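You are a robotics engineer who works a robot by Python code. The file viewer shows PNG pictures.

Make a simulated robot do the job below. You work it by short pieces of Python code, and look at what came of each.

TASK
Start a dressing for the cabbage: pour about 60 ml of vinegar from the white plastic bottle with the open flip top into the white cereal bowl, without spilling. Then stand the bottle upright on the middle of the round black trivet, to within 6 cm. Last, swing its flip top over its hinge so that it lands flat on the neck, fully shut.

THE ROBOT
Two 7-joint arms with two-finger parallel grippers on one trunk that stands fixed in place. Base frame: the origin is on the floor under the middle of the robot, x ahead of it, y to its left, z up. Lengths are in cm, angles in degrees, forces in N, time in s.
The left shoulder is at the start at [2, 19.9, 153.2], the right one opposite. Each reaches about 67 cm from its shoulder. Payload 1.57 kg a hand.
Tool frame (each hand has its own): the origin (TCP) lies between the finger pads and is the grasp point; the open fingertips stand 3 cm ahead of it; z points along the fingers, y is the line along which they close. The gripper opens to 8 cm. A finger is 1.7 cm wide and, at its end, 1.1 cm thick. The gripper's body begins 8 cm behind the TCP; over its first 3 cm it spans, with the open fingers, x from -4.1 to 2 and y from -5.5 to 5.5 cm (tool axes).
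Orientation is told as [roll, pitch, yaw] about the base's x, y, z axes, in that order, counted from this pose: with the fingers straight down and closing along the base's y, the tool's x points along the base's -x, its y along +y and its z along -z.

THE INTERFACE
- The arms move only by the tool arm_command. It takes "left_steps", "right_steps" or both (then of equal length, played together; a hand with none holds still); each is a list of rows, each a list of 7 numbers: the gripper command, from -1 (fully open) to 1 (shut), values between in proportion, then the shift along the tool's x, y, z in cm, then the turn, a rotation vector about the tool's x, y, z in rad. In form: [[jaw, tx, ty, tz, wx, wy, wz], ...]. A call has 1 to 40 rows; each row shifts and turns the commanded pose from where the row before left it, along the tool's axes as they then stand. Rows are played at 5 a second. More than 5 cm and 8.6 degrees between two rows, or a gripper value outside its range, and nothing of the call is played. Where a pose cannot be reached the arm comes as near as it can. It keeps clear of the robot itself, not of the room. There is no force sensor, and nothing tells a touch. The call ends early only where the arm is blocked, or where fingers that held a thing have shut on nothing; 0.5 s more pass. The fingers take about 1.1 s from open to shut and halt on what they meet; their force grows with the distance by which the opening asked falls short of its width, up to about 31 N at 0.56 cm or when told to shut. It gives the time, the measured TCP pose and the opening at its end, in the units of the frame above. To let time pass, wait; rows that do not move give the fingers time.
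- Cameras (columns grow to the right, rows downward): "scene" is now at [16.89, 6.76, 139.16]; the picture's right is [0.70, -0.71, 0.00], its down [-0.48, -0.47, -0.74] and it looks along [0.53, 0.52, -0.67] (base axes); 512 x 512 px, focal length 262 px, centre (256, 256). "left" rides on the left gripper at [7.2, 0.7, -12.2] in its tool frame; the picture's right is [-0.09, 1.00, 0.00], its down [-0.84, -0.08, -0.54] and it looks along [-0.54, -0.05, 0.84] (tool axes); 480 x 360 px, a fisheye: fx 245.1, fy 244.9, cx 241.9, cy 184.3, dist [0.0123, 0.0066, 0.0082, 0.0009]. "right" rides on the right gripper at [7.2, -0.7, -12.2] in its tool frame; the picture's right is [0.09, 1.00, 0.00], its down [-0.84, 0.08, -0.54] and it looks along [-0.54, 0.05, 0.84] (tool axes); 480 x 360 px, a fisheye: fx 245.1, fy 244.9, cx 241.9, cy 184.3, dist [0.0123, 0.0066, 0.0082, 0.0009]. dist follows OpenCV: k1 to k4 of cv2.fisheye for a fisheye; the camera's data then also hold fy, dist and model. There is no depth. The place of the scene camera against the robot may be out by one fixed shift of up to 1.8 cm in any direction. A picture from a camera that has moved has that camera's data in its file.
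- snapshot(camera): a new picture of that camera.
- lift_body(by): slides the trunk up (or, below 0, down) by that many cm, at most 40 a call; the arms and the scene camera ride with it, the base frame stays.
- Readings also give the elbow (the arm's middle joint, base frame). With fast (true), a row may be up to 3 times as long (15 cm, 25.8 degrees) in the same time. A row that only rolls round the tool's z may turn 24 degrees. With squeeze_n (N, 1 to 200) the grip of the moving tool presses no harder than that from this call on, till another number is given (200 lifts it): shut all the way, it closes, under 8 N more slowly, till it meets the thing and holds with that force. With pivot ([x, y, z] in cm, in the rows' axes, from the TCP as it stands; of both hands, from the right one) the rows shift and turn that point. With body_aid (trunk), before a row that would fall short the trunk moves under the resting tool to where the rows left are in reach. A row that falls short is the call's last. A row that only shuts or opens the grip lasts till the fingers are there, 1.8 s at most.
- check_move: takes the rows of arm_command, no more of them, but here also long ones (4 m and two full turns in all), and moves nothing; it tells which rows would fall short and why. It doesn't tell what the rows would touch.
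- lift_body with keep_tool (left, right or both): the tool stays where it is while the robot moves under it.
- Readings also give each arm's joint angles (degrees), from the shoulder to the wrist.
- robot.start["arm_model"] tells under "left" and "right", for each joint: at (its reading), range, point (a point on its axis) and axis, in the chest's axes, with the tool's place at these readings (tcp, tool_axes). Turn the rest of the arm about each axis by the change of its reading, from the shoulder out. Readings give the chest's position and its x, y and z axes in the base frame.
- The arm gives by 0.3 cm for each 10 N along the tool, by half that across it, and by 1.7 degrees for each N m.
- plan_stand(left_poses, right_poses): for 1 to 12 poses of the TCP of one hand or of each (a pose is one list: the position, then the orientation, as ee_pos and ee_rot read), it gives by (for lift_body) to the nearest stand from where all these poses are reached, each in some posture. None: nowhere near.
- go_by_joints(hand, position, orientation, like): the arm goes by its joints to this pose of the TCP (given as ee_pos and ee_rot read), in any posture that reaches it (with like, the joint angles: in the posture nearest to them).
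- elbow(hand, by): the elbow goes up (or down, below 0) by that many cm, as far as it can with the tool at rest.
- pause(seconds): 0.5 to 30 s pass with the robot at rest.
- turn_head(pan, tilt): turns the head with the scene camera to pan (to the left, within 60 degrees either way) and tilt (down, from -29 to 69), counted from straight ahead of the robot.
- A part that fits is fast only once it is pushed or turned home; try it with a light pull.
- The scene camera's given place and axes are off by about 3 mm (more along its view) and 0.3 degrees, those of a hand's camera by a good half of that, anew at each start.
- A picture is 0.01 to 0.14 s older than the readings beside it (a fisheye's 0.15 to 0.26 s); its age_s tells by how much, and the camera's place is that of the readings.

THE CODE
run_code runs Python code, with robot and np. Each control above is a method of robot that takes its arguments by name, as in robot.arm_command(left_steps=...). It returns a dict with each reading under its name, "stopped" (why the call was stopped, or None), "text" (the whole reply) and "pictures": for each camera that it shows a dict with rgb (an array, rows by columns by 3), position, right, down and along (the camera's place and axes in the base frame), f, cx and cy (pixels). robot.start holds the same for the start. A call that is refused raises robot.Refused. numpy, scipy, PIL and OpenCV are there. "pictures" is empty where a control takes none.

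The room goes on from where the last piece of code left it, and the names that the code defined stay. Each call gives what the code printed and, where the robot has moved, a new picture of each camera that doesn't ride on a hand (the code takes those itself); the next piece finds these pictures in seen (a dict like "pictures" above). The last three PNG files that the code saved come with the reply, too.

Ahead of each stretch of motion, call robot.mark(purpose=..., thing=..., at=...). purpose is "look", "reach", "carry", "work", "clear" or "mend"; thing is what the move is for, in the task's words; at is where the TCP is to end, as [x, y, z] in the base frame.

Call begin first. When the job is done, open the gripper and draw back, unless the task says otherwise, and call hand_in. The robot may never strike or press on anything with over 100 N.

Request:
begin()

```text
The code runs in /workdir/runs/start0.
time_s: 0.0
left_ee_pos: [26.96, 40.59, 140.37]
left_ee_rot: [0.0, 0.0, 0.0]
left_grip_width: 7.99
left_joint angles: [-10.1, 98.9, 21.3, 100.9, 100.8, -99.1, 14.2]
left_elbow: [5.13, 43.54, 157.29]
right_ee_pos: [29.4, 2.13, 135.92]
right_ee_rot: [0.1, 0.0, 0.0]
right_grip_width: 8.01
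right_joint angles: [86.8, 4.7, -78.0, 93.3, 87.4, -101.9, 87.9]
right_elbow: [26.15, -19.39, 152.47]
trunk travel left (down, up): [-90.7, 33.3]
chest position: [-0.02, 0.02, 153.23]
chest axes: [[1.0, 0.0004, 0.0], [-0.0004, 1.0, 0.0], [0.0, 0.0, 1.0]]
head pan, tilt: [44.4, 42.4]
at 0 s; pictures: scene
```

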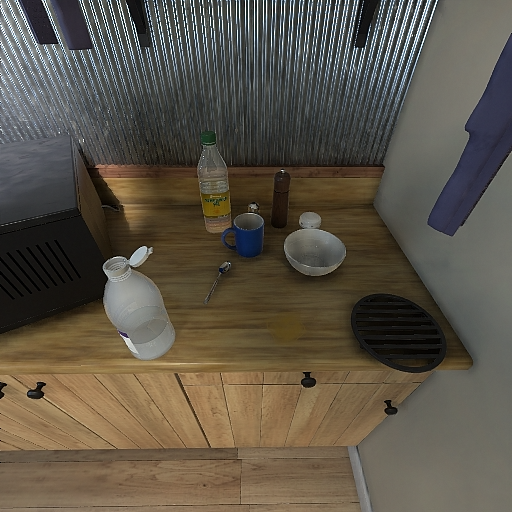

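```python
import json, cv2
from PIL import Image
s=robot.start
print(s.keys())
print(s['text'])
print(s['arm_model'])
for k,p in s['pictures'].items():
    print(k,{a:b for a,b in p.items() if a!='rgb'})
P={}
for c in ['scene','left','right']:
    r=robot.snapshot(camera=c)
    p=r['pictures'][c]; P[c]=p
    print(c,{a:b for a,b in p.items() if a!='rgb'})
    im=Image.fromarray(p['rgb']); im=im.resize((im.width*2,im.height*2),Image.LANCZOS); im.save(c+'.png')
```

```text
dict_keys(['stopped', 'text', 'time_s', 'left_ee_pos', 'left_ee_rot', 'left_grip_width', 'left_joint angles', 'left_elbow', 'right_ee_pos', 'right_ee_rot', 'right_grip_width', 'right_joint angles', 'right_elbow', 'trunk travel left (down, up)', 'chest position', 'chest axes', 'head pan, tilt', 'pictures', 'arm_model'])
time_s: 0.0
left_ee_pos: [26.96, 40.59, 140.37]
left_ee_rot: [0.0, 0.0, 0.0]
left_grip_width: 7.99
left_joint angles: [-10.1, 98.9, 21.3, 100.9, 100.8, -99.1, 14.2]
left_elbow: [5.13, 43.54, 157.29]
right_ee_pos: [29.4, 2.13, 135.92]
right_ee_rot: [0.1, 0.0, 0.0]
right_grip_width: 8.01
right_joint angles: [86.8, 4.7, -78.0, 93.3, 87.4, -101.9, 87.9]
right_elbow: [26.15, -19.39, 152.47]
trunk travel left (down, up): [-90.7, 33.3]
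chest position: [-0.02, 0.02, 153.23]
chest axes: [[1.0, 0.0004, 0.0], [-0.0004, 1.0, 0.0], [0.0, 0.0, 1.0]]
head pan, tilt: [44.4, 42.4]
{'left': {'at': [-10.06, 98.89, 21.25, 100.91, 100.81, -99.06, 14.25], 'range': [[-66.0, 170.0], [-23.0, 147.0], [-147.0, 147.0], [2.0, 144.0], [-164.0, 164.0], [-115.0, 115.0], [-172.0, 172.0]], 'point': [[2.0, 13.78, 0.0], [2.0, 19.89, 0.0], [2.19, 26.98, 1.09], [5.21, 43.38, 4.14], [12.53, 44.18, 5.73], [26.91, 40.55, 8.1], [26.91, 40.55, 2.6]], 'axis': [[0.0, -1.0, 0.0], [0.9846, 0.0, -0.1747], [-0.027, -0.988, -0.1521], [0.196, 0.144, -0.97], [-0.9574, 0.2419, -0.1575], [-0.2449, -0.9695, -0.0001], [-0.0001, -0.0001, 1.0]], 'slides': [False, False, False, False, False, False, False], 'tcp': [26.91, 40.55, -12.9], 'tool_axes': [[-1.0, -0.0012, -0.0001], [-0.0012, 1.0, 0.0001], [0.0001, 0.0001, -1.0]]}, 'right': {'at': [86.82, 4.75, -78.02, 93.27, 87.45, -101.86, 87.9], 'range': [[-66.0, 170.0], [-23.0, 147.0], [-147.0, 147.0], [2.0, 144.0], [-164.0, 164.0], [-115.0, 115.0], [-172.0, 172.0]], 'point': [[2.0, -13.78, 0.0], [2.0, -19.89, 0.0], [9.14, -20.49, -0.4], [26.04, -19.32, -0.79], [28.91, -12.48, 0.55], [29.44, 2.2, 3.63], [29.44, 2.2, -1.87]], 'axis': [[0.0, -1.0, 0.0], [-0.0555, 0.0, -0.9985], [0.995, -0.0828, -0.0553], [0.0371, -0.2068, 0.9777], [0.0354, 0.978, 0.2056], [0.9993, -0.0361, 0.0], [0.0, 0.0001, -1.0]], 'slides': [False, False, False, False, False, False, False], 'tcp': [29.44, 2.21, -17.37], 'tool_axes': [[-1.0, -0.0005, 0.0], [-0.0005, 1.0, 0.0001], [0.0, 0.0001, -1.0]]}}
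scene {'position': array([ 16.89,   6.76, 139.16]), 'right': array([ 0.6999, -0.7142,  0.    ]), 'down': array([-0.4813, -0.4716, -0.7389]), 'along': array([ 0.5277,  0.5172, -0.6738]), 'f': 261.5, 'cx': 256.0, 'cy': 256.0, 'age_s': 0.041}
right {'position': array([ 22.18,   1.48, 148.03]), 'right': array([-9.390e-02,  9.956e-01, -5.000e-04]), 'down': array([0.8364, 0.0791, 0.5424]), 'along': array([ 0.54  ,  0.0504, -0.8401]), 'f': 245.1, 'cx': 241.9, 'cy': 184.3, 'fy': 244.9, 'dist': array([0.0123, 0.0066, 0.0082, 0.0009]), 'model': 'fisheye', 'age_s': 0.162}
left {'position': array([ 19.68,  41.2 , 152.61]), 'right': array([9.030e-02, 9.959e-01, 8.000e-04]), 'down': array([ 0.8376, -0.0764,  0.541 ]), 'along': array([ 0.5389, -0.0483, -0.841 ]), 'f': 245.1, 'cx': 241.9, 'cy': 184.3, 'fy': 244.9, 'dist': array([0.0123, 0.0066, 0.0082, 0.0009]), 'model': 'fisheye', 'age_s': 0.177}
scene {'position': array([ 16.89,   6.76, 139.16]), 'right': array([ 0.6999, -0.7142,  0.    ]), 'down': array([-0.4813, -0.4716, -0.7389]), 'along': array([ 0.5277,  0.5172, -0.6738]), 'f': 261.5, 'cx': 256.0, 'cy': 256.0, 'age_s': 0.041}
left {'position': array([ 19.68,  41.2 , 152.61]), 'right': array([9.030e-02, 9.959e-01, 8.000e-04]), 'down': array([ 0.8376, -0.0764,  0.541 ]), 'along': array([ 0.5389, -0.0483, -0.841 ]), 'f': 245.1, 'cx': 241.9, 'cy': 184.3, 'fy': 244.9, 'dist': array([0.0123, 0.0066, 0.0082, 0.0009]), 'model': 'fisheye', 'age_s': 0.177}
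right {'position': array([ 22.18,   1.48, 148.03]), 'right': array([-9.390e-02,  9.956e-01, -5.000e-04]), 'down': array([0.8364, 0.0791, 0.5424]), 'along': array([ 0.54  ,  0.0504, -0.8401]), 'f': 245.1, 'cx': 241.9, 'cy': 184.3, 'fy': 244.9, 'dist': array([0.0123, 0.0066, 0.0082, 0.0009]), 'model': 'fisheye', 'age_s': 0.162}
at 0 s; pictures: scene.png, left.png, right.png
```

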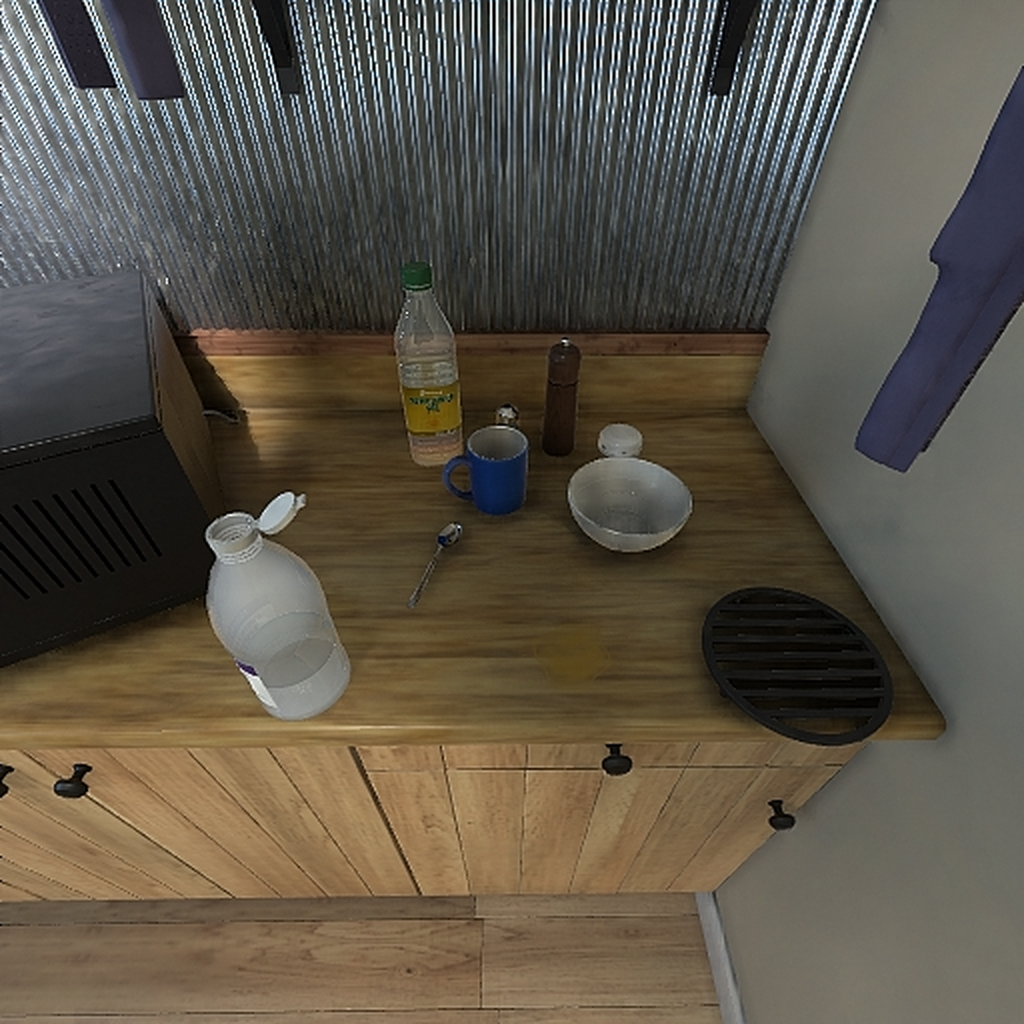

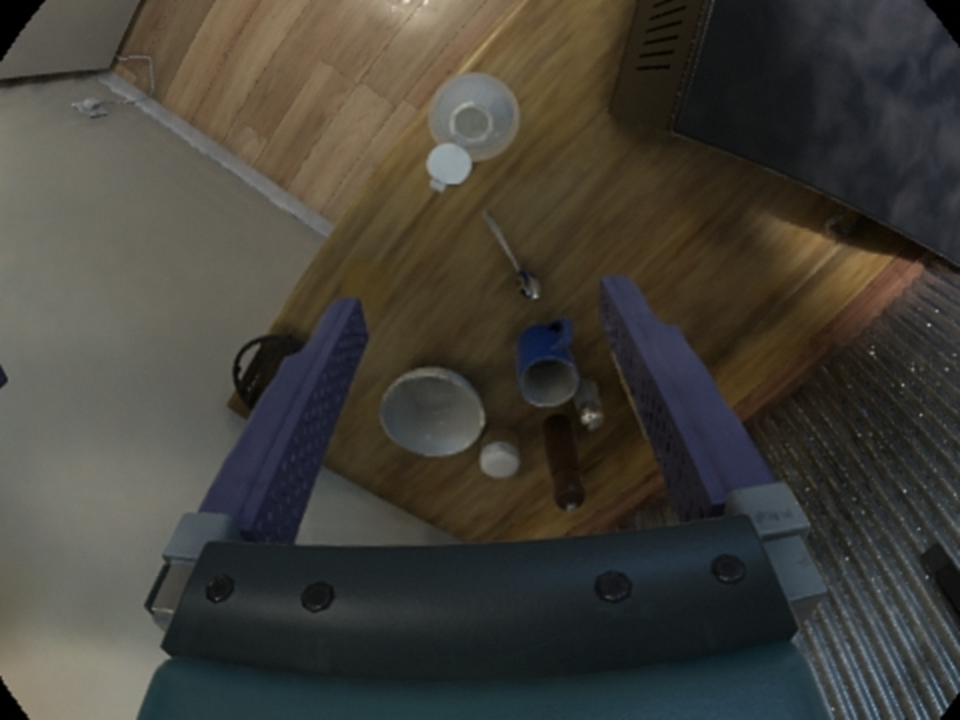

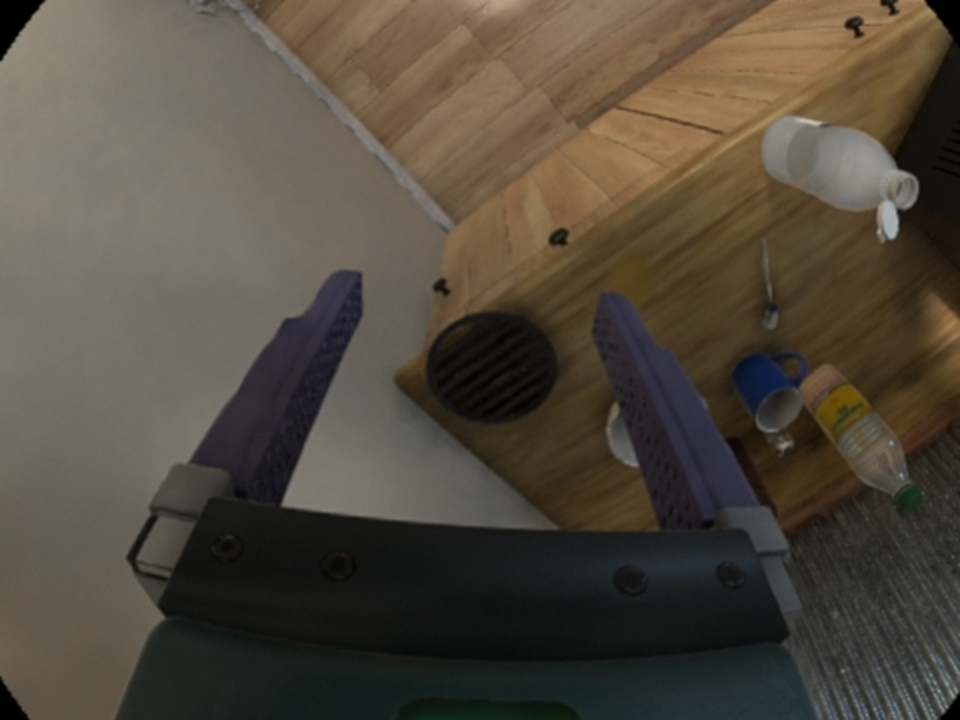

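```python
from scipy.spatial.transform import Rotation as Rot
from scipy.optimize import least_squares
def ray(p,u,v):
    if p.get('model')=='fisheye':
        K=np.array([[p['f'],0,p['cx']],[0,p['fy'],p['cy']],[0,0,1.]])
        x=(u-p['cx'])/p['f']; y=(v-p['cy'])/p['fy']; td=np.hypot(x,y); th=td; k=p['dist']
        for _ in range(30): th=td/(1+k[0]*th**2+k[1]*th**4+k[2]*th**6+k[3]*th**8)
        c=np.array([np.sin(th)*x/max(td,1e-9),np.sin(th)*y/max(td,1e-9),np.cos(th)])
    else:
        c=np.array([(u-p['cx'])/p['f'],(v-p['cy'])/p['f'],1.])
    d=c[0]*np.array(p['right'])+c[1]*np.array(p['down'])+c[2]*np.array(p['along'])
    return np.array(p['position'],float),d/np.linalg.norm(d)
def proj(p,X):
    X=np.atleast_2d(np.array(X,float))-p['position']
    x=X@p['right'];y=X@p['down'];z=X@p['along']
    if p.get('model')=='fisheye':
        r=np.hypot(x,y)+1e-12; th=np.arctan2(r,z);k=p['dist']
        td=th*(1+k[0]*th**2+k[1]*th**4+k[2]*th**6+k[3]*th**8)
        return np.c_[p['cx']+p['f']*td*x/r,p['cy']+p['fy']*td*y/r]
    return np.c_[p['cx']+p['f']*x/z,p['cy']+p['f']*y/z]
def tri(*obs):
    A=np.zeros((3,3));b=np.zeros(3)
    rs=[ray(*o) for o in obs]
    for o,d in rs:
        M=np.eye(3)-np.outer(d,d);A+=M;b+=M@o
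    X=np.linalg.solve(A,b)
    return X.round(2),[round(float(np.linalg.norm(np.cross(X-o,d))),2) for o,d in rs]
def onz(p,u,v,z):
    o,d=ray(p,u,v); return o+d*(z-o[2])/d[2]
def crop(p,x0,y0,x1,y1,name,sc=8,curves=(),grid=10,gain=1.0):
    # pixel centre (u,v) at integer coordinates
    im=p['rgb'][y0:y1,x0:x1]
    im=np.clip(im.astype(float)*gain,0,255).astype(np.uint8)
    im=cv2.resize(im,None,fx=sc,fy=sc,interpolation=cv2.INTER_CUBIC)
    im=np.ascontiguousarray(im)
    if grid:
        for u in range((x0//grid+1)*grid,x1,grid):
            X=int((u-x0+.5)*sc); cv2.line(im,(X,0),(X,8),(255,255,0),1); cv2.putText(im,str(u),(X-12,20),0,0.4,(255,255,0),1)
        for v in range((y0//grid+1)*grid,y1,grid):
            Y=int((v-y0+.5)*sc); cv2.line(im,(0,Y),(8,Y),(255,255,0),1); cv2.putText(im,str(v),(10,Y+4),0,0.4,(255,255,0),1)
        for u in range((x0//grid+1)*grid,x1,grid):
            for v in range((y0//grid+1)*grid,y1,grid):
                cv2.circle(im,(int((u-x0+.5)*sc),int((v-y0+.5)*sc)),1,(255,255,0),-1)
    cols=[(255,0,0),(0,255,0),(0,200,255),(255,0,255)]
    for i,c in enumerate(curves):
        uv=proj(p,c)
        for a in uv:
            cv2.circle(im,(int((a[0]-x0+.5)*sc),int((a[1]-y0+.5)*sc)),1,cols[i%4],-1)
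    if name: Image.fromarray(im).save(name)
    return im
P0=dict(P)
crop(P['scene'],85,235,195,370,'a.png',8)
crop(P['left'],200,25,280,105,'b.png',12,gain=1.3)
crop(P['right'],370,45,470,135,'c.png',10,gain=1.3)
```

```text
at 0 s; pictures: a.png, b.png, c.png
```

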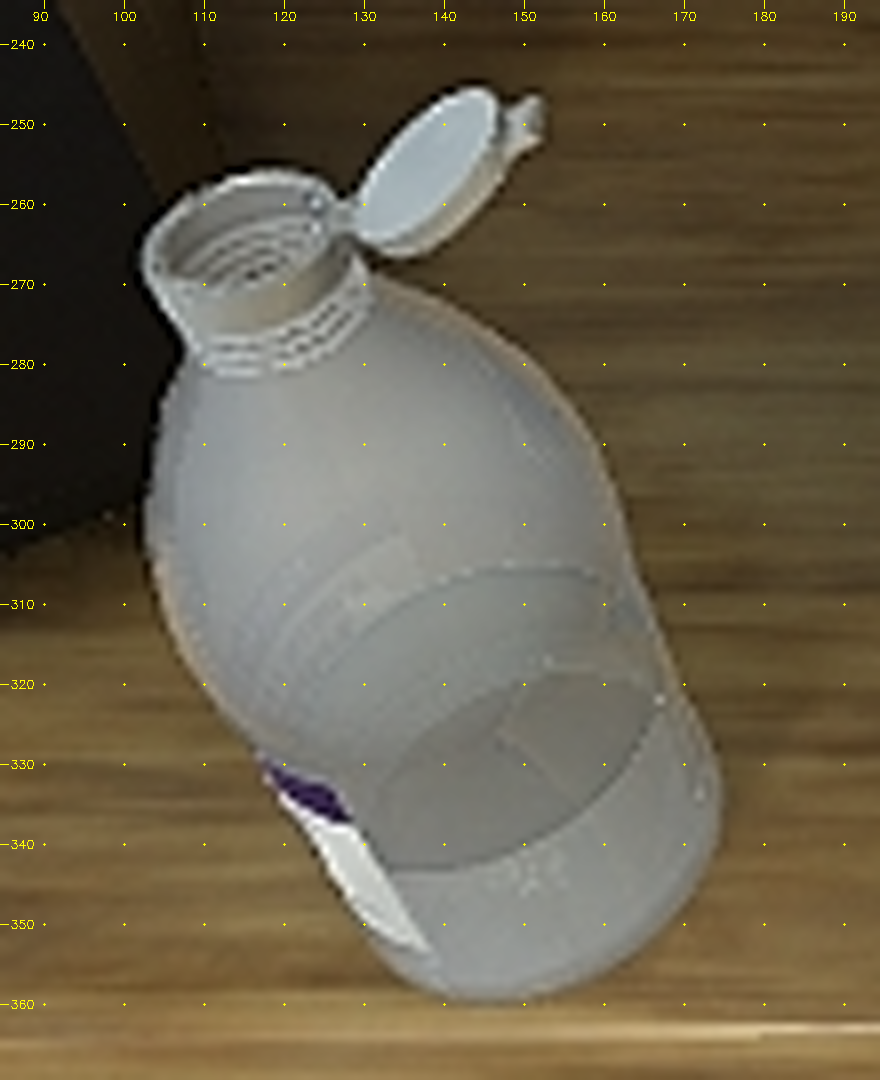

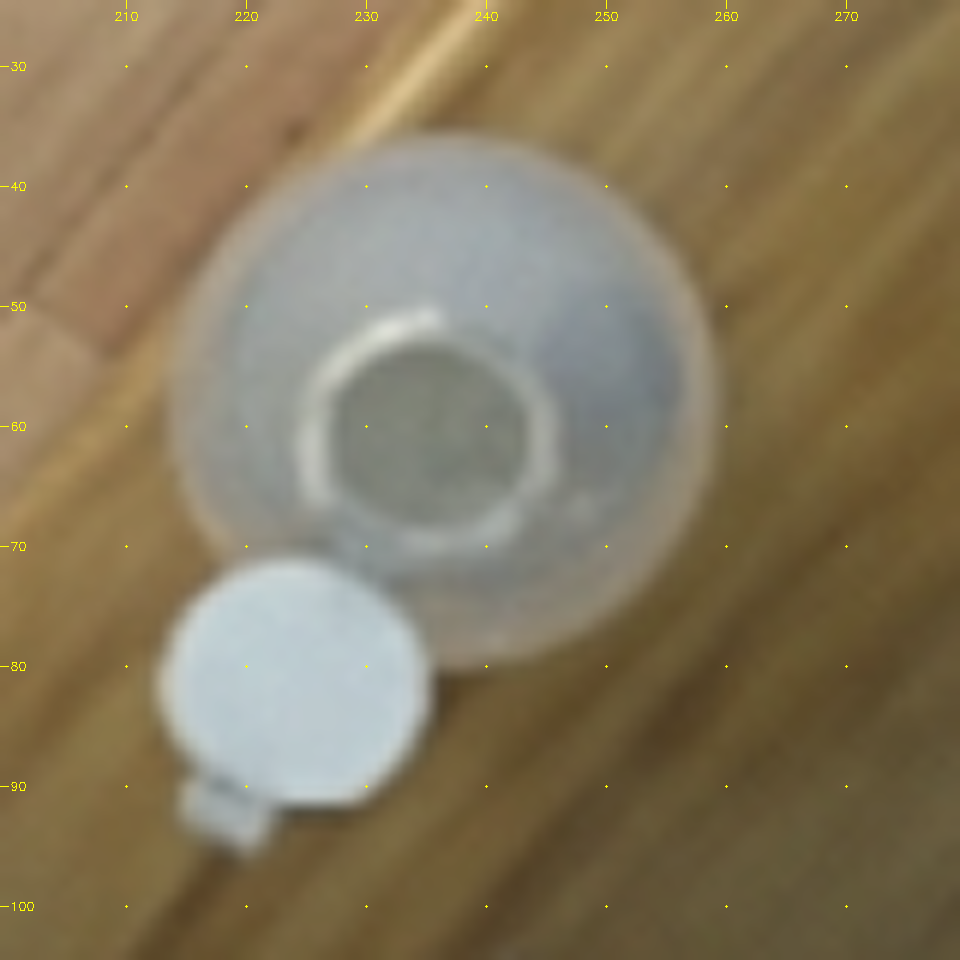

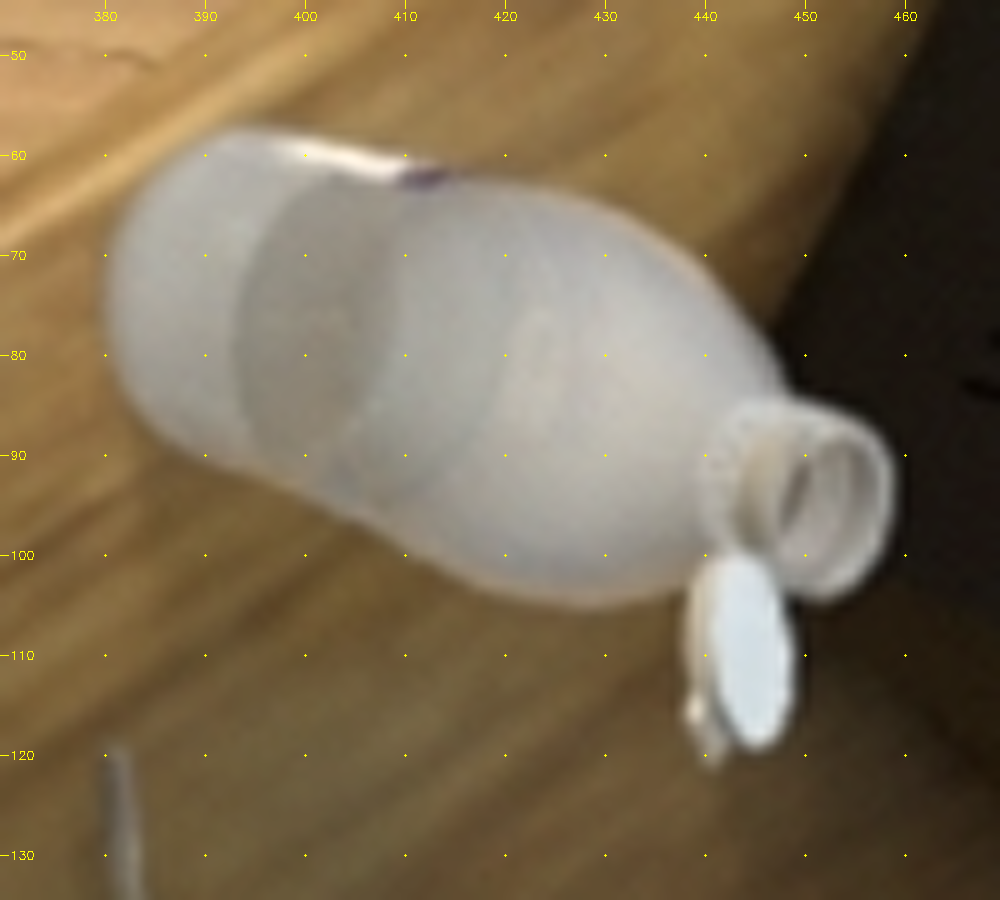

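```python
S,L,R=P['scene'],P['left'],P['right']
print('neck',tri((L,235.2,60.6),(R,452.7,94.8)), tri((S,114.7,263.8),(L,235.2,60.6),(R,452.7,94.8)))
print('lid',tri((L,224.3,81.3),(R,444.6,109.6)), tri((S,137.8,255.3),(L,224.3,81.3),(R,444.6,109.6)))
print('tab',tri((L,217.2,94.3),(R,439.6,119.5)), tri((S,151.5,249.5),(L,217.2,94.3),(R,439.6,119.5)))
crop(S,190,160,360,310,'a.png',6)
crop(L,180,95,320,265,'b.png',6,gain=1.6)
crop(R,205,110,470,265,'c.png',4,gain=1.6)
```

```text
neck (array([ 22.28,  39.93, 112.35]), [0.05, 0.05]) (array([ 22.16,  39.93, 112.79]), [0.38, 0.14, 0.34])
lid (array([ 25.34,  37.94, 113.43]), [0.05, 0.05]) (array([ 25.15,  37.98, 113.83]), [0.44, 0.18, 0.35])
tab (array([ 27.2 ,  36.66, 114.27]), [0.02, 0.02]) (array([ 26.95,  36.74, 114.63]), [0.52, 0.2, 0.39])
at 0 s; pictures: a.png, b.png, c.png
```

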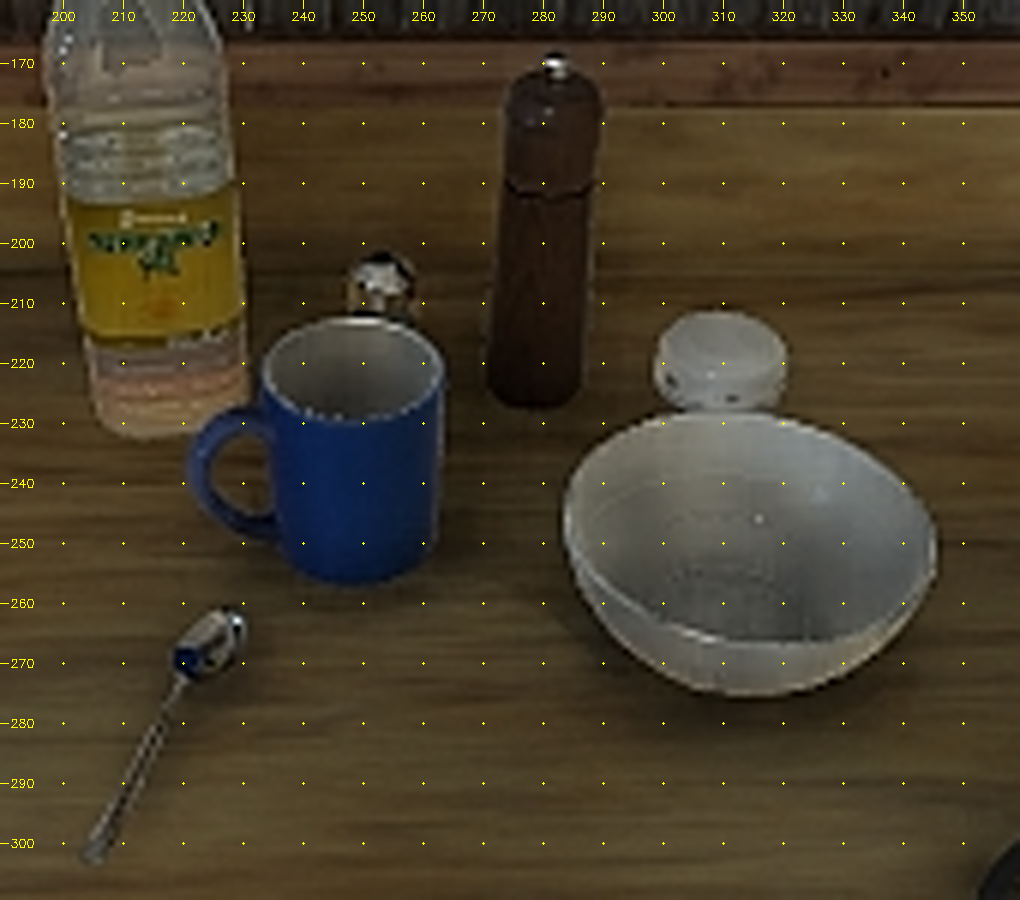

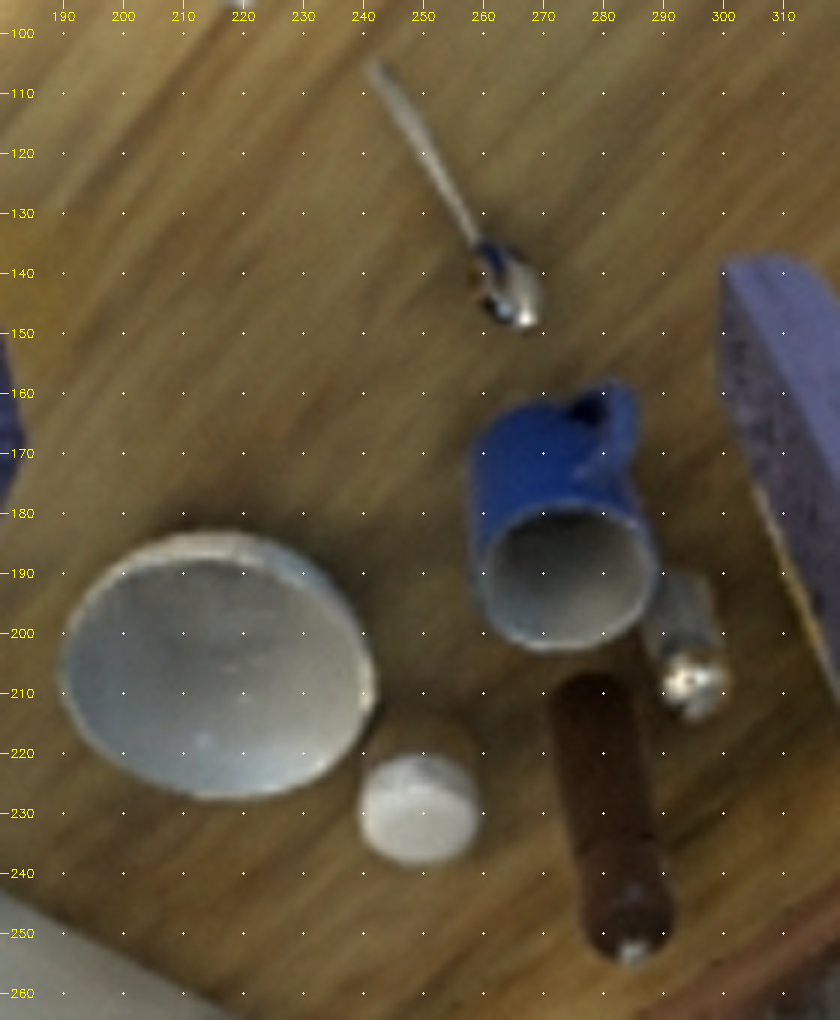

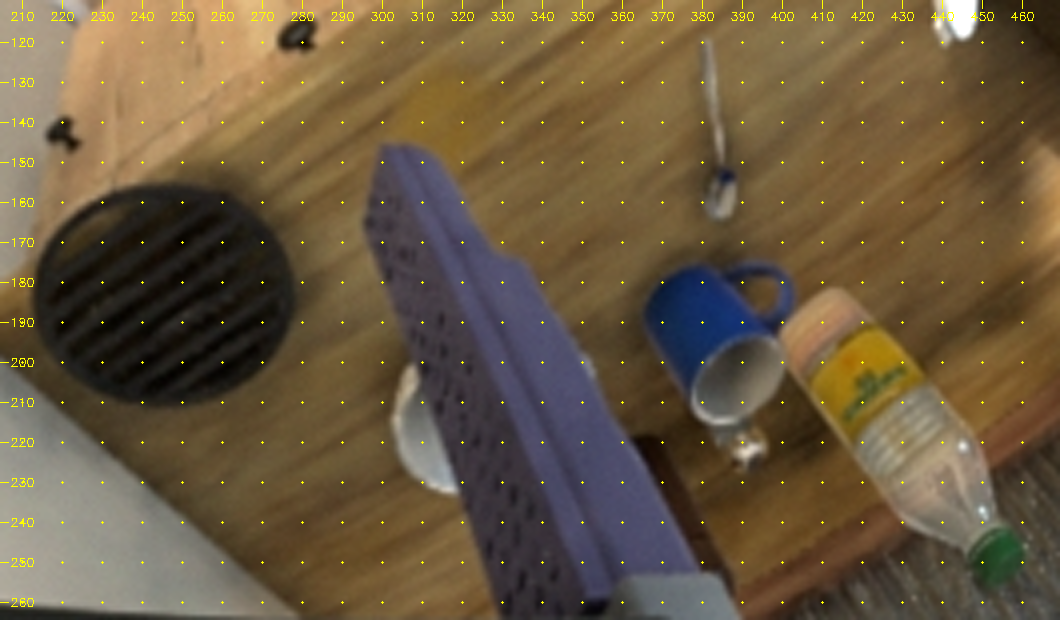

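```python
pts={'neck':((114.7,263.8),(235.2,60.6),(452.7,94.8)),
'lid':((137.8,255.3),(224.3,81.3),(444.6,109.6)),
'tab':((151.5,249.5),(217.2,94.3),(439.6,119.5)),
'spoon_end':((204.5,303),(241.5,104.7),(381,118.7)),
'spoon_bowl':((224.5,266.7),(264.2,142),(384.7,158)),
'mug':((248.2,221),(274,190.5),(388.7,204.3)),
'salt':((253,206),(295.3,208.3),(391.3,222.3)),}
Xs={}
for k,(a,b,c) in pts.items():
    X,e=tri((L,*b),(R,*c)); Xs[k]=X; print(k,X,e,proj(S,X)-a)
def res(d):
    S2=dict(S);S2['position']=S['position']+d
    return np.r_[np.concatenate([proj(S2,Xs[k])[0]-pts[k][0] for k in pts]),d*0.3]
o=least_squares(res,np.zeros(3));print(o.x,o.fun.round(1))
crop(S,335,275,480,385,'a.png',7,gain=2)
crop(R,190,140,295,225,'b.png',9,gain=2.5)
crop(L,105,150,185,235,'c.png',9,gain=2.5)
```

```text
neck [ 22.28  39.93 112.35] [0.05, 0.05] [[4.46769934 3.00455336]]
lid [ 25.34  37.94 113.43] [0.05, 0.05] [[5.42373137 2.35788952]]
tab [ 27.2   36.66 114.27] [0.02, 0.02] [[6.36666822 1.83701499]]
spoon_end [34.97 39.73 90.93] [0.19, 0.19] [[3.29384694 3.39058622]]
spoon_bowl [45.79 44.91 91.46] [0.08, 0.08] [[4.15231295 2.32950182]]
mug [56.11 46.37 99.77] [0.1, 0.1] [[4.5589039  2.36681855]]
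salt [64.16 52.64 98.04] [0.07, 0.07] [[4.08453784 2.05333598]]
[ 0.16955338 -1.41394397  0.19516629] [-0.4 -0.2  0.1 -0.7  0.7 -1.1 -1.   0.8  0.1  0.5  0.3  1.1  0.2  1.
  0.1 -0.4  0.1]
at 0 s; pictures: a.png, b.png, c.png
```

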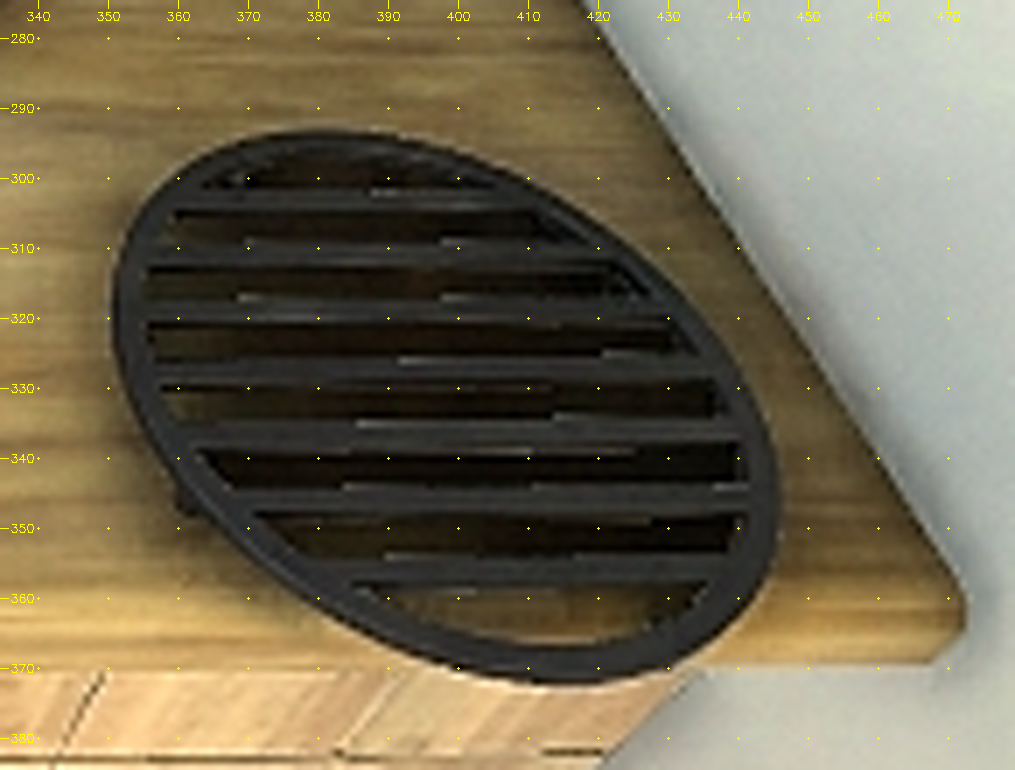

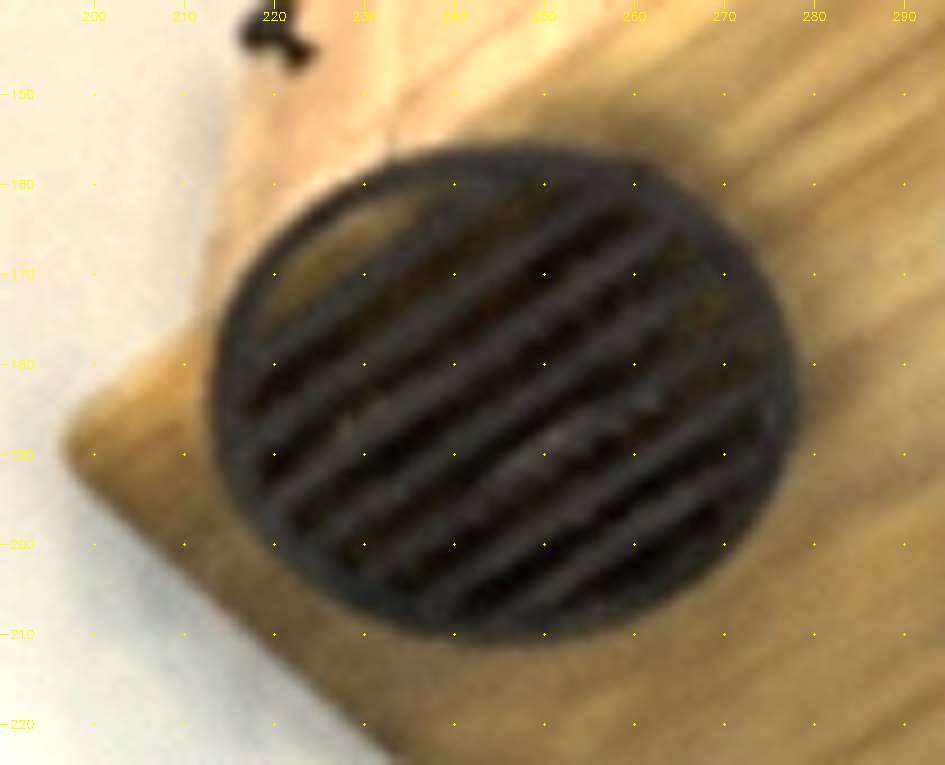

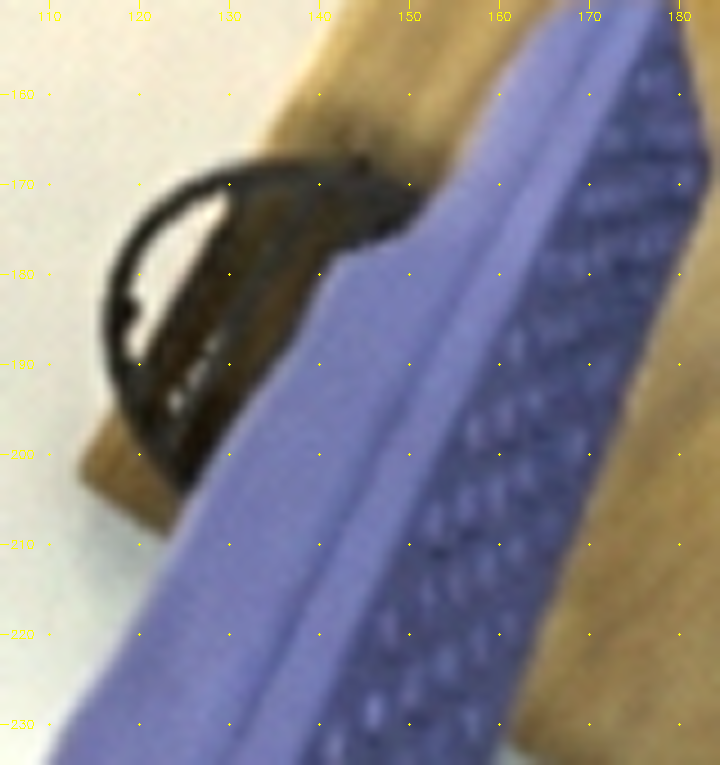

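```python
SH=o.x.copy()
def fixS(p):
    q=dict(p);q['position']=np.array(p['position'])+SH;return q
S2=fixS(S)
def circ(c,r,n=200):
    t=np.linspace(0,2*np.pi,n);return np.c_[c[0]+r*np.cos(t),c[1]+r*np.sin(t),np.full(n,c[2])]
def fitcirc(obs,x0):
    def f(x):
        out=[]
        for p,uvs in obs:
            for uv in uvs:
                X=onz(p,*uv,x[2]); out.append(np.hypot(*(X[:2]-x[:2]))-x[3])
        return out
    o=least_squares(f,x0);return o.x.round(2),o.fun.round(2)
triv=fitcirc([(S2,[(382,293),(350.7,319),(446,348),(415,372),(420,305),(360,299.7),(435,368),(380,360.5)]),
 (R,[(212.7,183),(246,156),(278,183),(247,211),(221,165.5),(270,203)]),(L,[(116,184),(120,173.5),(132,167.3),(121,200)])],[58,5,93,9])
print('trivet',triv)
bowl=fitcirc([(S2,[(283.5,246),(310,228),(345.7,251),(320,267.3),(300,264.3),(335,236),(290,234)]),
 (L,[(189.5,206),(242,209),(217,227.7),(215,186),(199,222.7),(235,222)]),(R,[(302.7,215),(316,232.5)])],[61,30,97,7])
print('bowl',bowl)
print('corner',tri((S2,472.5,361),(R,196.5,188.5),(L,113,202)))
for uv in [(0,364),(150,364),(300,363),(472,361),(374,205),(110,205),(287,328)]:
    print(uv,onz(S2,*uv,90.7).round(1))
print('microwave', onz(S2,100,300,90.7).round(1), onz(S2,0,333,90.7).round(1), onz(S2,112,258,90.7).round(1), tri((S2,78,207),(L,336,67)))
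print('pepper',tri((S2,282,170),(L,285,253)),'oil',tri((S2,208,134),(R,455,250)),'jar',tri((S2,310,217),(L,249.3,231.5)))
```

```text
trivet (array([58.5 ,  5.71, 92.28,  9.06]), array([ 0.02, -0.09,  0.04,  0.12,  0.41, -0.2 ,  0.21,  0.02, -0.25,
        0.05, -0.03, -0.3 , -0.13,  0.21, -0.12,  0.03,  0.12, -0.12]))
bowl (array([62.45, 29.7 , 97.48,  7.57]), array([-0.02,  0.08,  0.03, -0.22,  0.1 , -0.17, -0.15, -0.03,  0.09,
        0.09,  0.06,  0.27,  0.09,  0.09, -0.29]))
corner (array([62.34, -7.77, 90.72]), [0.38, 0.57, 0.23])
(0, 364) [-0.6 56.1 90.7]
(150, 364) [19.3 35.8 90.7]
(300, 363) [39.4 15.5 90.7]
(472, 361) [62.8 -7.8 90.7]
(374, 205) [103.2  31.7  90.7]
(110, 205) [38.3 97.9 90.7]
(287, 328) [43.6 22.1 90.7]
microwave [18.8 58.  90.7] [ 0.7 64.2 90.7] [27.  70.3 90.7] (array([ 23.64,  55.5 , 114.76]), [0.08, 0.08])
pepper (array([ 71.14,  48.36, 108.55]), [0.03, 0.03]) oil (array([ 55.18,  58.29, 119.22]), [0.09, 0.09]) jar (array([73.4 , 38.69, 96.63]), [0.04, 0.04])
at 0 s; pictures: none, as the robot has not moved
```

```python
B=np.array([22.28,39.93])
def c2p(x0,y0,sc,pts): return [(x0+x/sc-.5,y0+y/sc-.5) for x,y in pts]
# silhouette points -> closest distance to axis and height
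def sil(p,uv,B):
    o,d=ray(p,*uv); t=((B-o[:2])@d[:2])/(d[:2]@d[:2]); X=o+t*d
    return np.cross(d[:2]/np.linalg.norm(d[:2]),X[:2]-B),X[2]
Sl=c2p(85,235,8,[(142,262),(160,305),(186,348),(165,400),(150,460),(143,520),(150,590),(180,665),(225,725),(262,775),(300,835),(335,900),(370,955)])
Sr=c2p(85,235,8,[(372,272),(440,295),(500,335),(560,390),(605,455),(630,530),(655,600),(680,670),(712,740),(722,800)])
for a in Sl: print('L',np.round(sil(S2,a,B),2))
for a in Sr: print('R',np.round(sil(S2,a,B),2))
Rl=c2p(370,45,10,[(240,127),(320,140),(420,165),(500,180),(580,195),(650,228),(720,285),(770,355),(790,393),(850,407)])
Rr=c2p(370,45,10,[(180,455),(250,477),(330,510),(400,548),(480,588),(560,605),(640,603),(690,590),(815,602)])
for a in Rl: print('RL',np.round(sil(R,a,B),2))
for a in Rr: print('RR',np.round(sil(R,a,B),2))
lv=fitcirc([(S2,c2p(85,235,8,[(520,566),(600,578),(430,585),(340,640),(410,870),(500,853),(600,790),(660,705)])),(R,c2p(370,45,10,[(234,330),(260,235),(320,180),(255,440),(430,485),(490,410)]))],[22.3,39.9,95,3.8])
print(lv)
```

```text
L [  1.61 112.61]
L [  1.7  111.55]
L [  1.67 110.37]
L [  2.4  109.47]
L [  3.12 108.34]
L [  3.75 107.11]
L [  4.28 105.43]
L [  4.56 103.2 ]
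L [  4.48 100.92]
L [ 4.42 98.89]
L [ 4.44 96.43]
L [ 4.57 93.71]
L [ 4.6 91.1]
R [ -1.78 110.32]
R [ -2.74 109.19]
R [ -3.49 107.66]
R [ -4.18 105.64]
R [ -4.55 103.31]
R [ -4.48 100.66]
R [-4.44 97.99]
R [-4.4  95.11]
R [-4.52 91.91]
R [-4.21 89.21]
RL [ 4.23 89.65]
RL [ 4.31 93.33]
RL [ 4.23 97.51]
RL [  4.3  100.55]
RL [  4.39 103.35]
RL [  4.07 105.69]
RL [  3.33 107.99]
RL [  2.31 109.74]
RL [  1.73 110.5 ]
RL [  1.86 112.13]
RR [-4.6  90.71]
RR [-4.39 93.98]
RR [-4.32 97.56]
RR [ -4.44 100.58]
RR [ -4.47 103.71]
RR [ -4.03 106.26]
RR [ -3.27 108.42]
RR [ -2.6  109.57]
RR [ -1.79 112.8 ]
(array([22.25, 39.91, 96.89,  4.17]), array([-0.09, -0.02, -0.  ,  0.17,  0.02, -0.03, -0.04,  0.12, -0.04,
        0.03, -0.08,  0.05, -0.01, -0.08]))
at 0 s; pictures: none, as the robot has not moved
```

```python
AM=robot.start['arm_model']
R0=np.diag([-1.,1,-1])
def rpy2R(r): return Rot.from_euler('xyz',r,degrees=True).as_matrix()@R0
def R2rpy(M): return Rot.from_matrix(M@R0.T).as_euler('xyz',degrees=True)
def fk(hand,q,cz):
    m=AM[hand]; M=np.eye(3); t=np.zeros(3); pts=[]
    for i in range(7):
        p=np.array(m['point'][i]); a=np.array(m['axis'][i]);a=a/np.linalg.norm(a)
        pts.append(M@p+t)
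        Ri=Rot.from_rotvec(a*np.radians(q[i]-m['at'][i])).as_matrix()
        t=M@(p-Ri@p)+t; M=M@Ri
    off=np.array([0,0,cz])
    return M@np.array(m['tcp'])+t+off, M@np.array(m['tool_axes']).T, np.array(pts)+off
def ik(hand,p,M,cz,q0,w=0.003):
    rg=np.array(AM[hand]['range']); q0=np.clip(q0,rg[:,0]+.01,rg[:,1]-.01)
    def f(q):
        a,b,_=fk(hand,q,cz)
        return np.r_[a-p,20*Rot.from_matrix(b@M.T).as_rotvec(),w*(q-q0)]
    o=least_squares(f,q0,bounds=(rg[:,0],rg[:,1]),max_nfev=60)
    return o.x,np.linalg.norm(o.fun[:6])
def Rz(a): return Rot.from_euler('z',a,degrees=True).as_matrix()
def Ry(a): return Rot.from_euler('y',a,degrees=True).as_matrix()
def Rx(a): return Rot.from_euler('x',a,degrees=True).as_matrix()
UP=np.array([[0,0,1],[0,-1,0],[1,0,0.]]).T   # tool x up, z forward
def H(az,tilt=0,pitch=0): return Rz(az)@Ry(pitch)@Rx(-tilt)@UP   # tilt>0: tool x goes to the left
rng=np.random.default_rng(0)
def sols(hand,p,M,cz,n=14):
    rg=np.array(AM[hand]['range']);out=[]
    for i in range(n):
        q,e=ik(hand,np.array(p,float),M,cz,rng.uniform(rg[:,0],rg[:,1]))
        if e<0.1: out.append(q)
    for q in sorted(out,key=lambda q:(q[5]>0,q[2])): print('  ',q.round(0),fk(hand,q,cz)[2][3].round(0))
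np.set_printoptions(suppress=True,linewidth=160)
for nm,p,M in [('grasp',[21.4,40.3,111.3],H(-20)),('overbowl',[58,24,116],H(0)),('pour',[61.5,27,103],H(3,90)),('triv',[57.5,6,113],H(-15))]:
    print(nm); sols('left',p,M,122)
```

```text
grasp
   [  28.  125. -103.  114. -120.  -79.   15.] [ -4.  41. 132.]
   [-66.  29.  66. 114. 158. -53.  88.] [-16.  34. 113.]
   [  93.  143. -117.  114.    7.   50. -119.] [-16.  36. 120.]
   [ 104.  147. -116.  114.   -9.   50. -105.] [-16.  35. 116.]
   [ 104.  147. -115.  114.   -9.   50. -104.] [-16.  35. 116.]
   [-37.  19.  75. 114. -53.  71. -65.] [-10.  30. 104.]
   [-28.  18.  79. 114. -60.  79. -60.] [ -8.  30. 102.]
   [  9.  15.  95. 114. -81. 115. -48.] [  5.  29. 100.]
   [  9.  15.  95. 114. -81. 115. -48.] [  5.  29. 100.]
   [  9.  15.  95. 114. -81. 115. -48.] [  5.  29. 100.]
overbowl
   [  43.   34.  -30.   92.   -3.  -37. -133.] [ 18.  32. 109.]
   [ 36.   4.   5.  92.  11. -39. 172.] [ 18.  22. 104.]
   [-66. 142.  37.  92. -15. -50. -40.] [ 21.  33. 128.]
   [ 47. -23.  38.  92.  16. -47. 126.] [ 20.  12. 108.]
   [ 47. -23.  39.  92.  16. -47. 126.] [ 20.  12. 108.]
   [113. -23. 142.  92.   2. -60.  43.] [ 24.  12. 129.]
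   [ 104.   46. -125.   92.  164.   47.  125.] [ 20.  35. 125.]
   [  43.  -17.   29.   92. -164.   44.  -43.] [ 19.  14. 106.]
   [  47.  -23.   39.   92. -164.   47.  -54.] [ 20.  12. 108.]
pour
   [ 64.  34. -90.  54. -51. -35.  47.] [ 21.  31. 113.]
   [ 59.  33. -78.  54. -55. -31.  42.] [ 21.  31. 111.]
   [ 51.  31. -59.  54. -62. -24.  33.] [ 20.  30. 109.]
   [ 52. -15.  62.  54.  55. -31. 161.] [ 21.  16. 108.]
   [ 38.  13.  -9.  54. 130.   3. 156.] [ 18.  25. 105.]
   [  38.   10.   -3.   54. -152.    2.   73.] [ 18.  24. 105.]
triv
   [ 110.   10. -147.   86.  -11.  -56.  -28.] [ 25.  22. 128.]
   [  83.   27. -101.   86.  -19.  -47.  -70.] [ 24.  29. 119.]
   [ 34. -23.   7.  86.  13. -33. 146.] [ 16.  11. 105.]
   [ 34. -23.   7.  86.  13. -33. 146.] [ 16.  11. 105.]
   [ 34. -23.   7.  86.  13. -33. 146.] [ 16.  11. 105.]
   [  92.   25. -114.   86.  162.   49.  121.] [ 25.  28. 122.]
   [ 82.  27. -99.  86. 160.  46. 109.] [ 24.  29. 118.]
   [ 81.  27. -99.  86. 160.  46. 108.] [ 24.  29. 118.]
   [ 48.  18. -47.  86. 164.  35.  57.] [ 21.  25. 108.]
at 0 s; pictures: none, as the robot has not moved
```

```python
print('microwave top edge',onz(L,336,67,114.76).round(1),onz(L,356,0,114.76).round(1),onz(S2,0,225,114.76).round(1))
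print('foot',onz(S2,361.5,348,90.7).round(1),onz(L,144.5,166.5,90.7).round(1),onz(L,119.5,183.5,90.7).round(1))
AZ=-17
fw=Rz(AZ)[:,0]
pre=np.r_[B,111.3]-7.5*fw
print(pre)
q0=np.array(robot.start['left_joint angles'])
for seed in ([28,125,-103,114,-120,-79,15],[0,135,-60,114,-140,-65,30],[-10,130,-50,110,-150,-65,30],[40,135,-90,114,-140,-65,30],[60,135,-100,114,-150,-65,30]):
    q,e=ik('left',pre,H(AZ),122,np.array(seed,float));print(q.round(0),round(e,3),fk('left',q,122)[2][3].round(0))
def rows_between(poses,jaw):
    out=[]
    for i in range(1,len(poses)):
        p0,M0=poses[i-1];p1,M1=poses[i]
        j=jaw[i-1] if np.ndim(jaw) else jaw
        out.append([float(j)]+(M0.T@(np.array(p1)-p0)).tolist()+Rot.from_matrix(M0.T@M1).as_rotvec().tolist())
    return out
cur=(np.array(robot.start['left_ee_pos']),rpy2R(robot.start['left_ee_rot']))
r=robot.check_move(left_steps=rows_between([cur,(pre+[0,0,31],H(AZ))],-1));print(r['text'])
print(robot.plan_stand(left_poses=[list(pre)+list(R2rpy(H(AZ))),[61.75,26.1,102.7]+list(R2rpy(H(5,92))),[59.1,7.7,113]+list(R2rpy(H(-40)))])['text'])
```

```text
microwave top edge [ 23.7  55.5 114.8] [ 12.9  58.9 114.8] [ 12.8  58.7 114.8]
foot [50.4  8.6 90.7] [50.3  8.9 90.7] [55.4 -2.  90.7]
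[ 15.10771433  42.12278779 111.3       ]
[  30.  127. -118.  109. -124.  -92.   14.] 0.001 [ -5.  41. 132.]
[  16.  123. -113.  109. -118.  -99.    9.] 0.003 [ -2.  41. 132.]
[   4.  120. -108.  109. -114. -106.    6.] 0.003 [  1.  42. 132.]
[  52.  135. -121.  109. -136.  -78.   26.] 0.002 [-11.  38. 130.]
[  63.  140. -121.  109. -145.  -71.   34.] 0.001 [-14.  37. 128.]
every row is in reach
solution.py:74: UserWarning: Gimbal lock detected. Setting third angle to zero since it is not possible to uniquely determine all angles.
by: -40.0
at 0 s; pictures: scene
```

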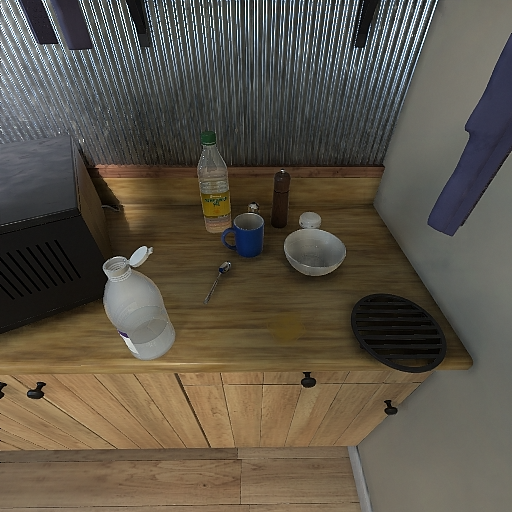

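```python
import warnings; warnings.filterwarnings('ignore')
for nm,p,M in [('pre',pre,H(AZ)),('pour',[61.75,26.1,102.7],H(5,92)),('pour10',[61.75,26.1,102.7],H(5,92,10)),('triv',[59.1,7.7,113],H(-40)),('triv30',[59.1,7.7,113],H(-30))]:
    print(nm,robot.plan_stand(left_poses=[list(p)+list(R2rpy(M))])['text'])
print('right',robot.plan_stand(right_poses=[[59,2,116]+list(R2rpy(H(28)))])['text'])
q1,e=ik('left',pre,H(AZ),120,np.array([52,135,-121,109,-136,-78,26.]))
for s in np.linspace(0,1,11):
    a,b,pp=fk('left',q0+(q1-q0)*s,153.2);print(round(s,1),a.round(1),b[:,2].round(2),b[:,0].round(2),pp[3].round(0),pp[5].round(0))
def slerp(M0,M1,s): return M0@Rot.from_rotvec(Rot.from_matrix(M0.T@M1).as_rotvec()*s).as_matrix()
print('direct')
q=q0.copy()
for s in np.linspace(0,1,21):
    q,e=ik('left',cur[0]+(pre+[0,0,33]-cur[0])*s,slerp(cur[1],H(AZ),s),153.2,q,w=0.01)
    print(round(s,2),q.round(0),round(e,2),slerp(cur[1],H(AZ),s)[:,2].round(2))
```

```text
pre by: -20.0
pour by: -50.0
pour10 by: -50.0
triv by: -40.0
triv30 by: -40.0
right by: -40.0
0.0 [ 26.9  40.6 140.3] [-0.  0. -1.] [-1. -0.  0.] [  5.  43. 157.] [ 27.  41. 161.]
0.1 [ 26.8  50.  140.6] [-0.01  0.45 -0.89] [-1.   -0.07 -0.02] [  5.  43. 159.] [ 27.  41. 159.]
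0.2 [ 26.   58.2 145. ] [-0.02  0.8  -0.59] [-1.   -0.06 -0.05] [  4.  43. 160.] [ 26.  41. 158.]
0.3 [ 25.1  63.4 151.9] [ 0.    0.98 -0.19] [-1.   -0.   -0.03] [  3.  43. 161.] [ 25.  43. 156.]
0.4 [ 24.7  64.9 159. ] [0.09 0.97 0.23] [-0.99  0.08  0.07] [  2.  42. 162.] [ 23.  45. 154.]
0.5 [ 24.8  63.4 164.1] [0.25 0.8  0.54] [-0.96  0.14  0.24] [  0.  42. 163.] [ 20.  47. 153.]
0.6 [ 25.2  60.  166. ] [0.46 0.55 0.7 ] [-0.88  0.15  0.46] [ -2.  41. 164.] [ 16.  48. 151.]
0.7 [ 25.2  55.9 164.2] [0.68 0.29 0.67] [-0.73  0.12  0.68] [ -4.  41. 164.] [ 11.  50. 150.]
0.8 [ 23.8  51.7 159.2] [0.86 0.07 0.51] [-0.51  0.07  0.86] [ -6.  40. 164.] [  6.  50. 148.]
0.9 [ 20.5  47.3 152.1] [ 0.96 -0.12  0.26] [-0.26  0.03  0.97] [ -9.  39. 164.] [  0.  50. 147.]
1.0 [ 15.1  42.1 144.5] [ 0.96 -0.29  0.  ] [-0.  0.  1.] [-11.  38. 163.] [ -5.  48. 144.]
direct
0.0 [-10.  99.  21. 101. 101. -99.  14.] 0.0 [ 0.  0. -1.]
0.05 [  -9.   96.   22.   96.  104. -102.   16.] 0.0 [-0.01 -0.1  -0.99]
0.1 [  -7.   93.   23.   92.  106. -105.   19.] 0.0 [-0.01 -0.21 -0.98]
0.15 [  -5.   89.   25.   88.  107. -109.   22.] 0.01 [ 0.   -0.31 -0.95]
0.2 [  -4.   85.   28.   85.  108. -113.   26.] 0.01 [ 0.02 -0.4  -0.92]
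0.25 [  -9.   82.   36.   82.  110. -115.   30.] 0.02 [ 0.06 -0.49 -0.87]
0.3 [ -19.   80.   46.   79.  113. -115.   34.] 0.03 [ 0.1  -0.57 -0.82]
0.35 [ -25.   77.   53.   78.  116. -115.   38.] 0.01 [ 0.15 -0.64 -0.76]
0.4 [ -28.   74.   58.   77.  119. -115.   43.] 0.01 [ 0.21 -0.69 -0.69]
0.45 [ -29.   70.   61.   76.  121. -115.   48.] 0.0 [ 0.27 -0.74 -0.62]
0.5 [ -30.   66.   65.   76.  123. -115.   54.] 0.01 [ 0.34 -0.77 -0.55]
0.55 [ -31.   62.   68.   77.  125. -114.   60.] 0.01 [ 0.41 -0.78 -0.47]
0.6 [ -32.   57.   71.   79.  126. -112.   67.] 0.01 [ 0.48 -0.78 -0.4 ]
0.65 [ -33.   52.   74.   82.  128. -110.   73.] 0.01 [ 0.56 -0.76 -0.33]
0.7 [ -35.   47.   77.   85.  130. -107.   79.] 0.01 [ 0.63 -0.73 -0.26]
0.75 [ -36.   42.   80.   88.  131. -103.   85.] 0.01 [ 0.7  -0.69 -0.2 ]
0.8 [-37.  37.  82.  92. 132. -99.  91.] 0.01 [ 0.77 -0.63 -0.14]
0.85 [-38.  32.  84.  96. 133. -95.  97.] 0.01 [ 0.82 -0.56 -0.09]
0.9 [-40.  27.  85. 101. 134. -90. 103.] 0.01 [ 0.88 -0.48 -0.05]
0.95 [-41.  21.  87. 106. 134. -85. 109.] 0.01 [ 0.92 -0.39 -0.02]
1.0 [-43.  16.  88. 111. 134. -80. 115.] 0.01 [ 0.96 -0.29  0.  ]
at 0 s; pictures: scene
```

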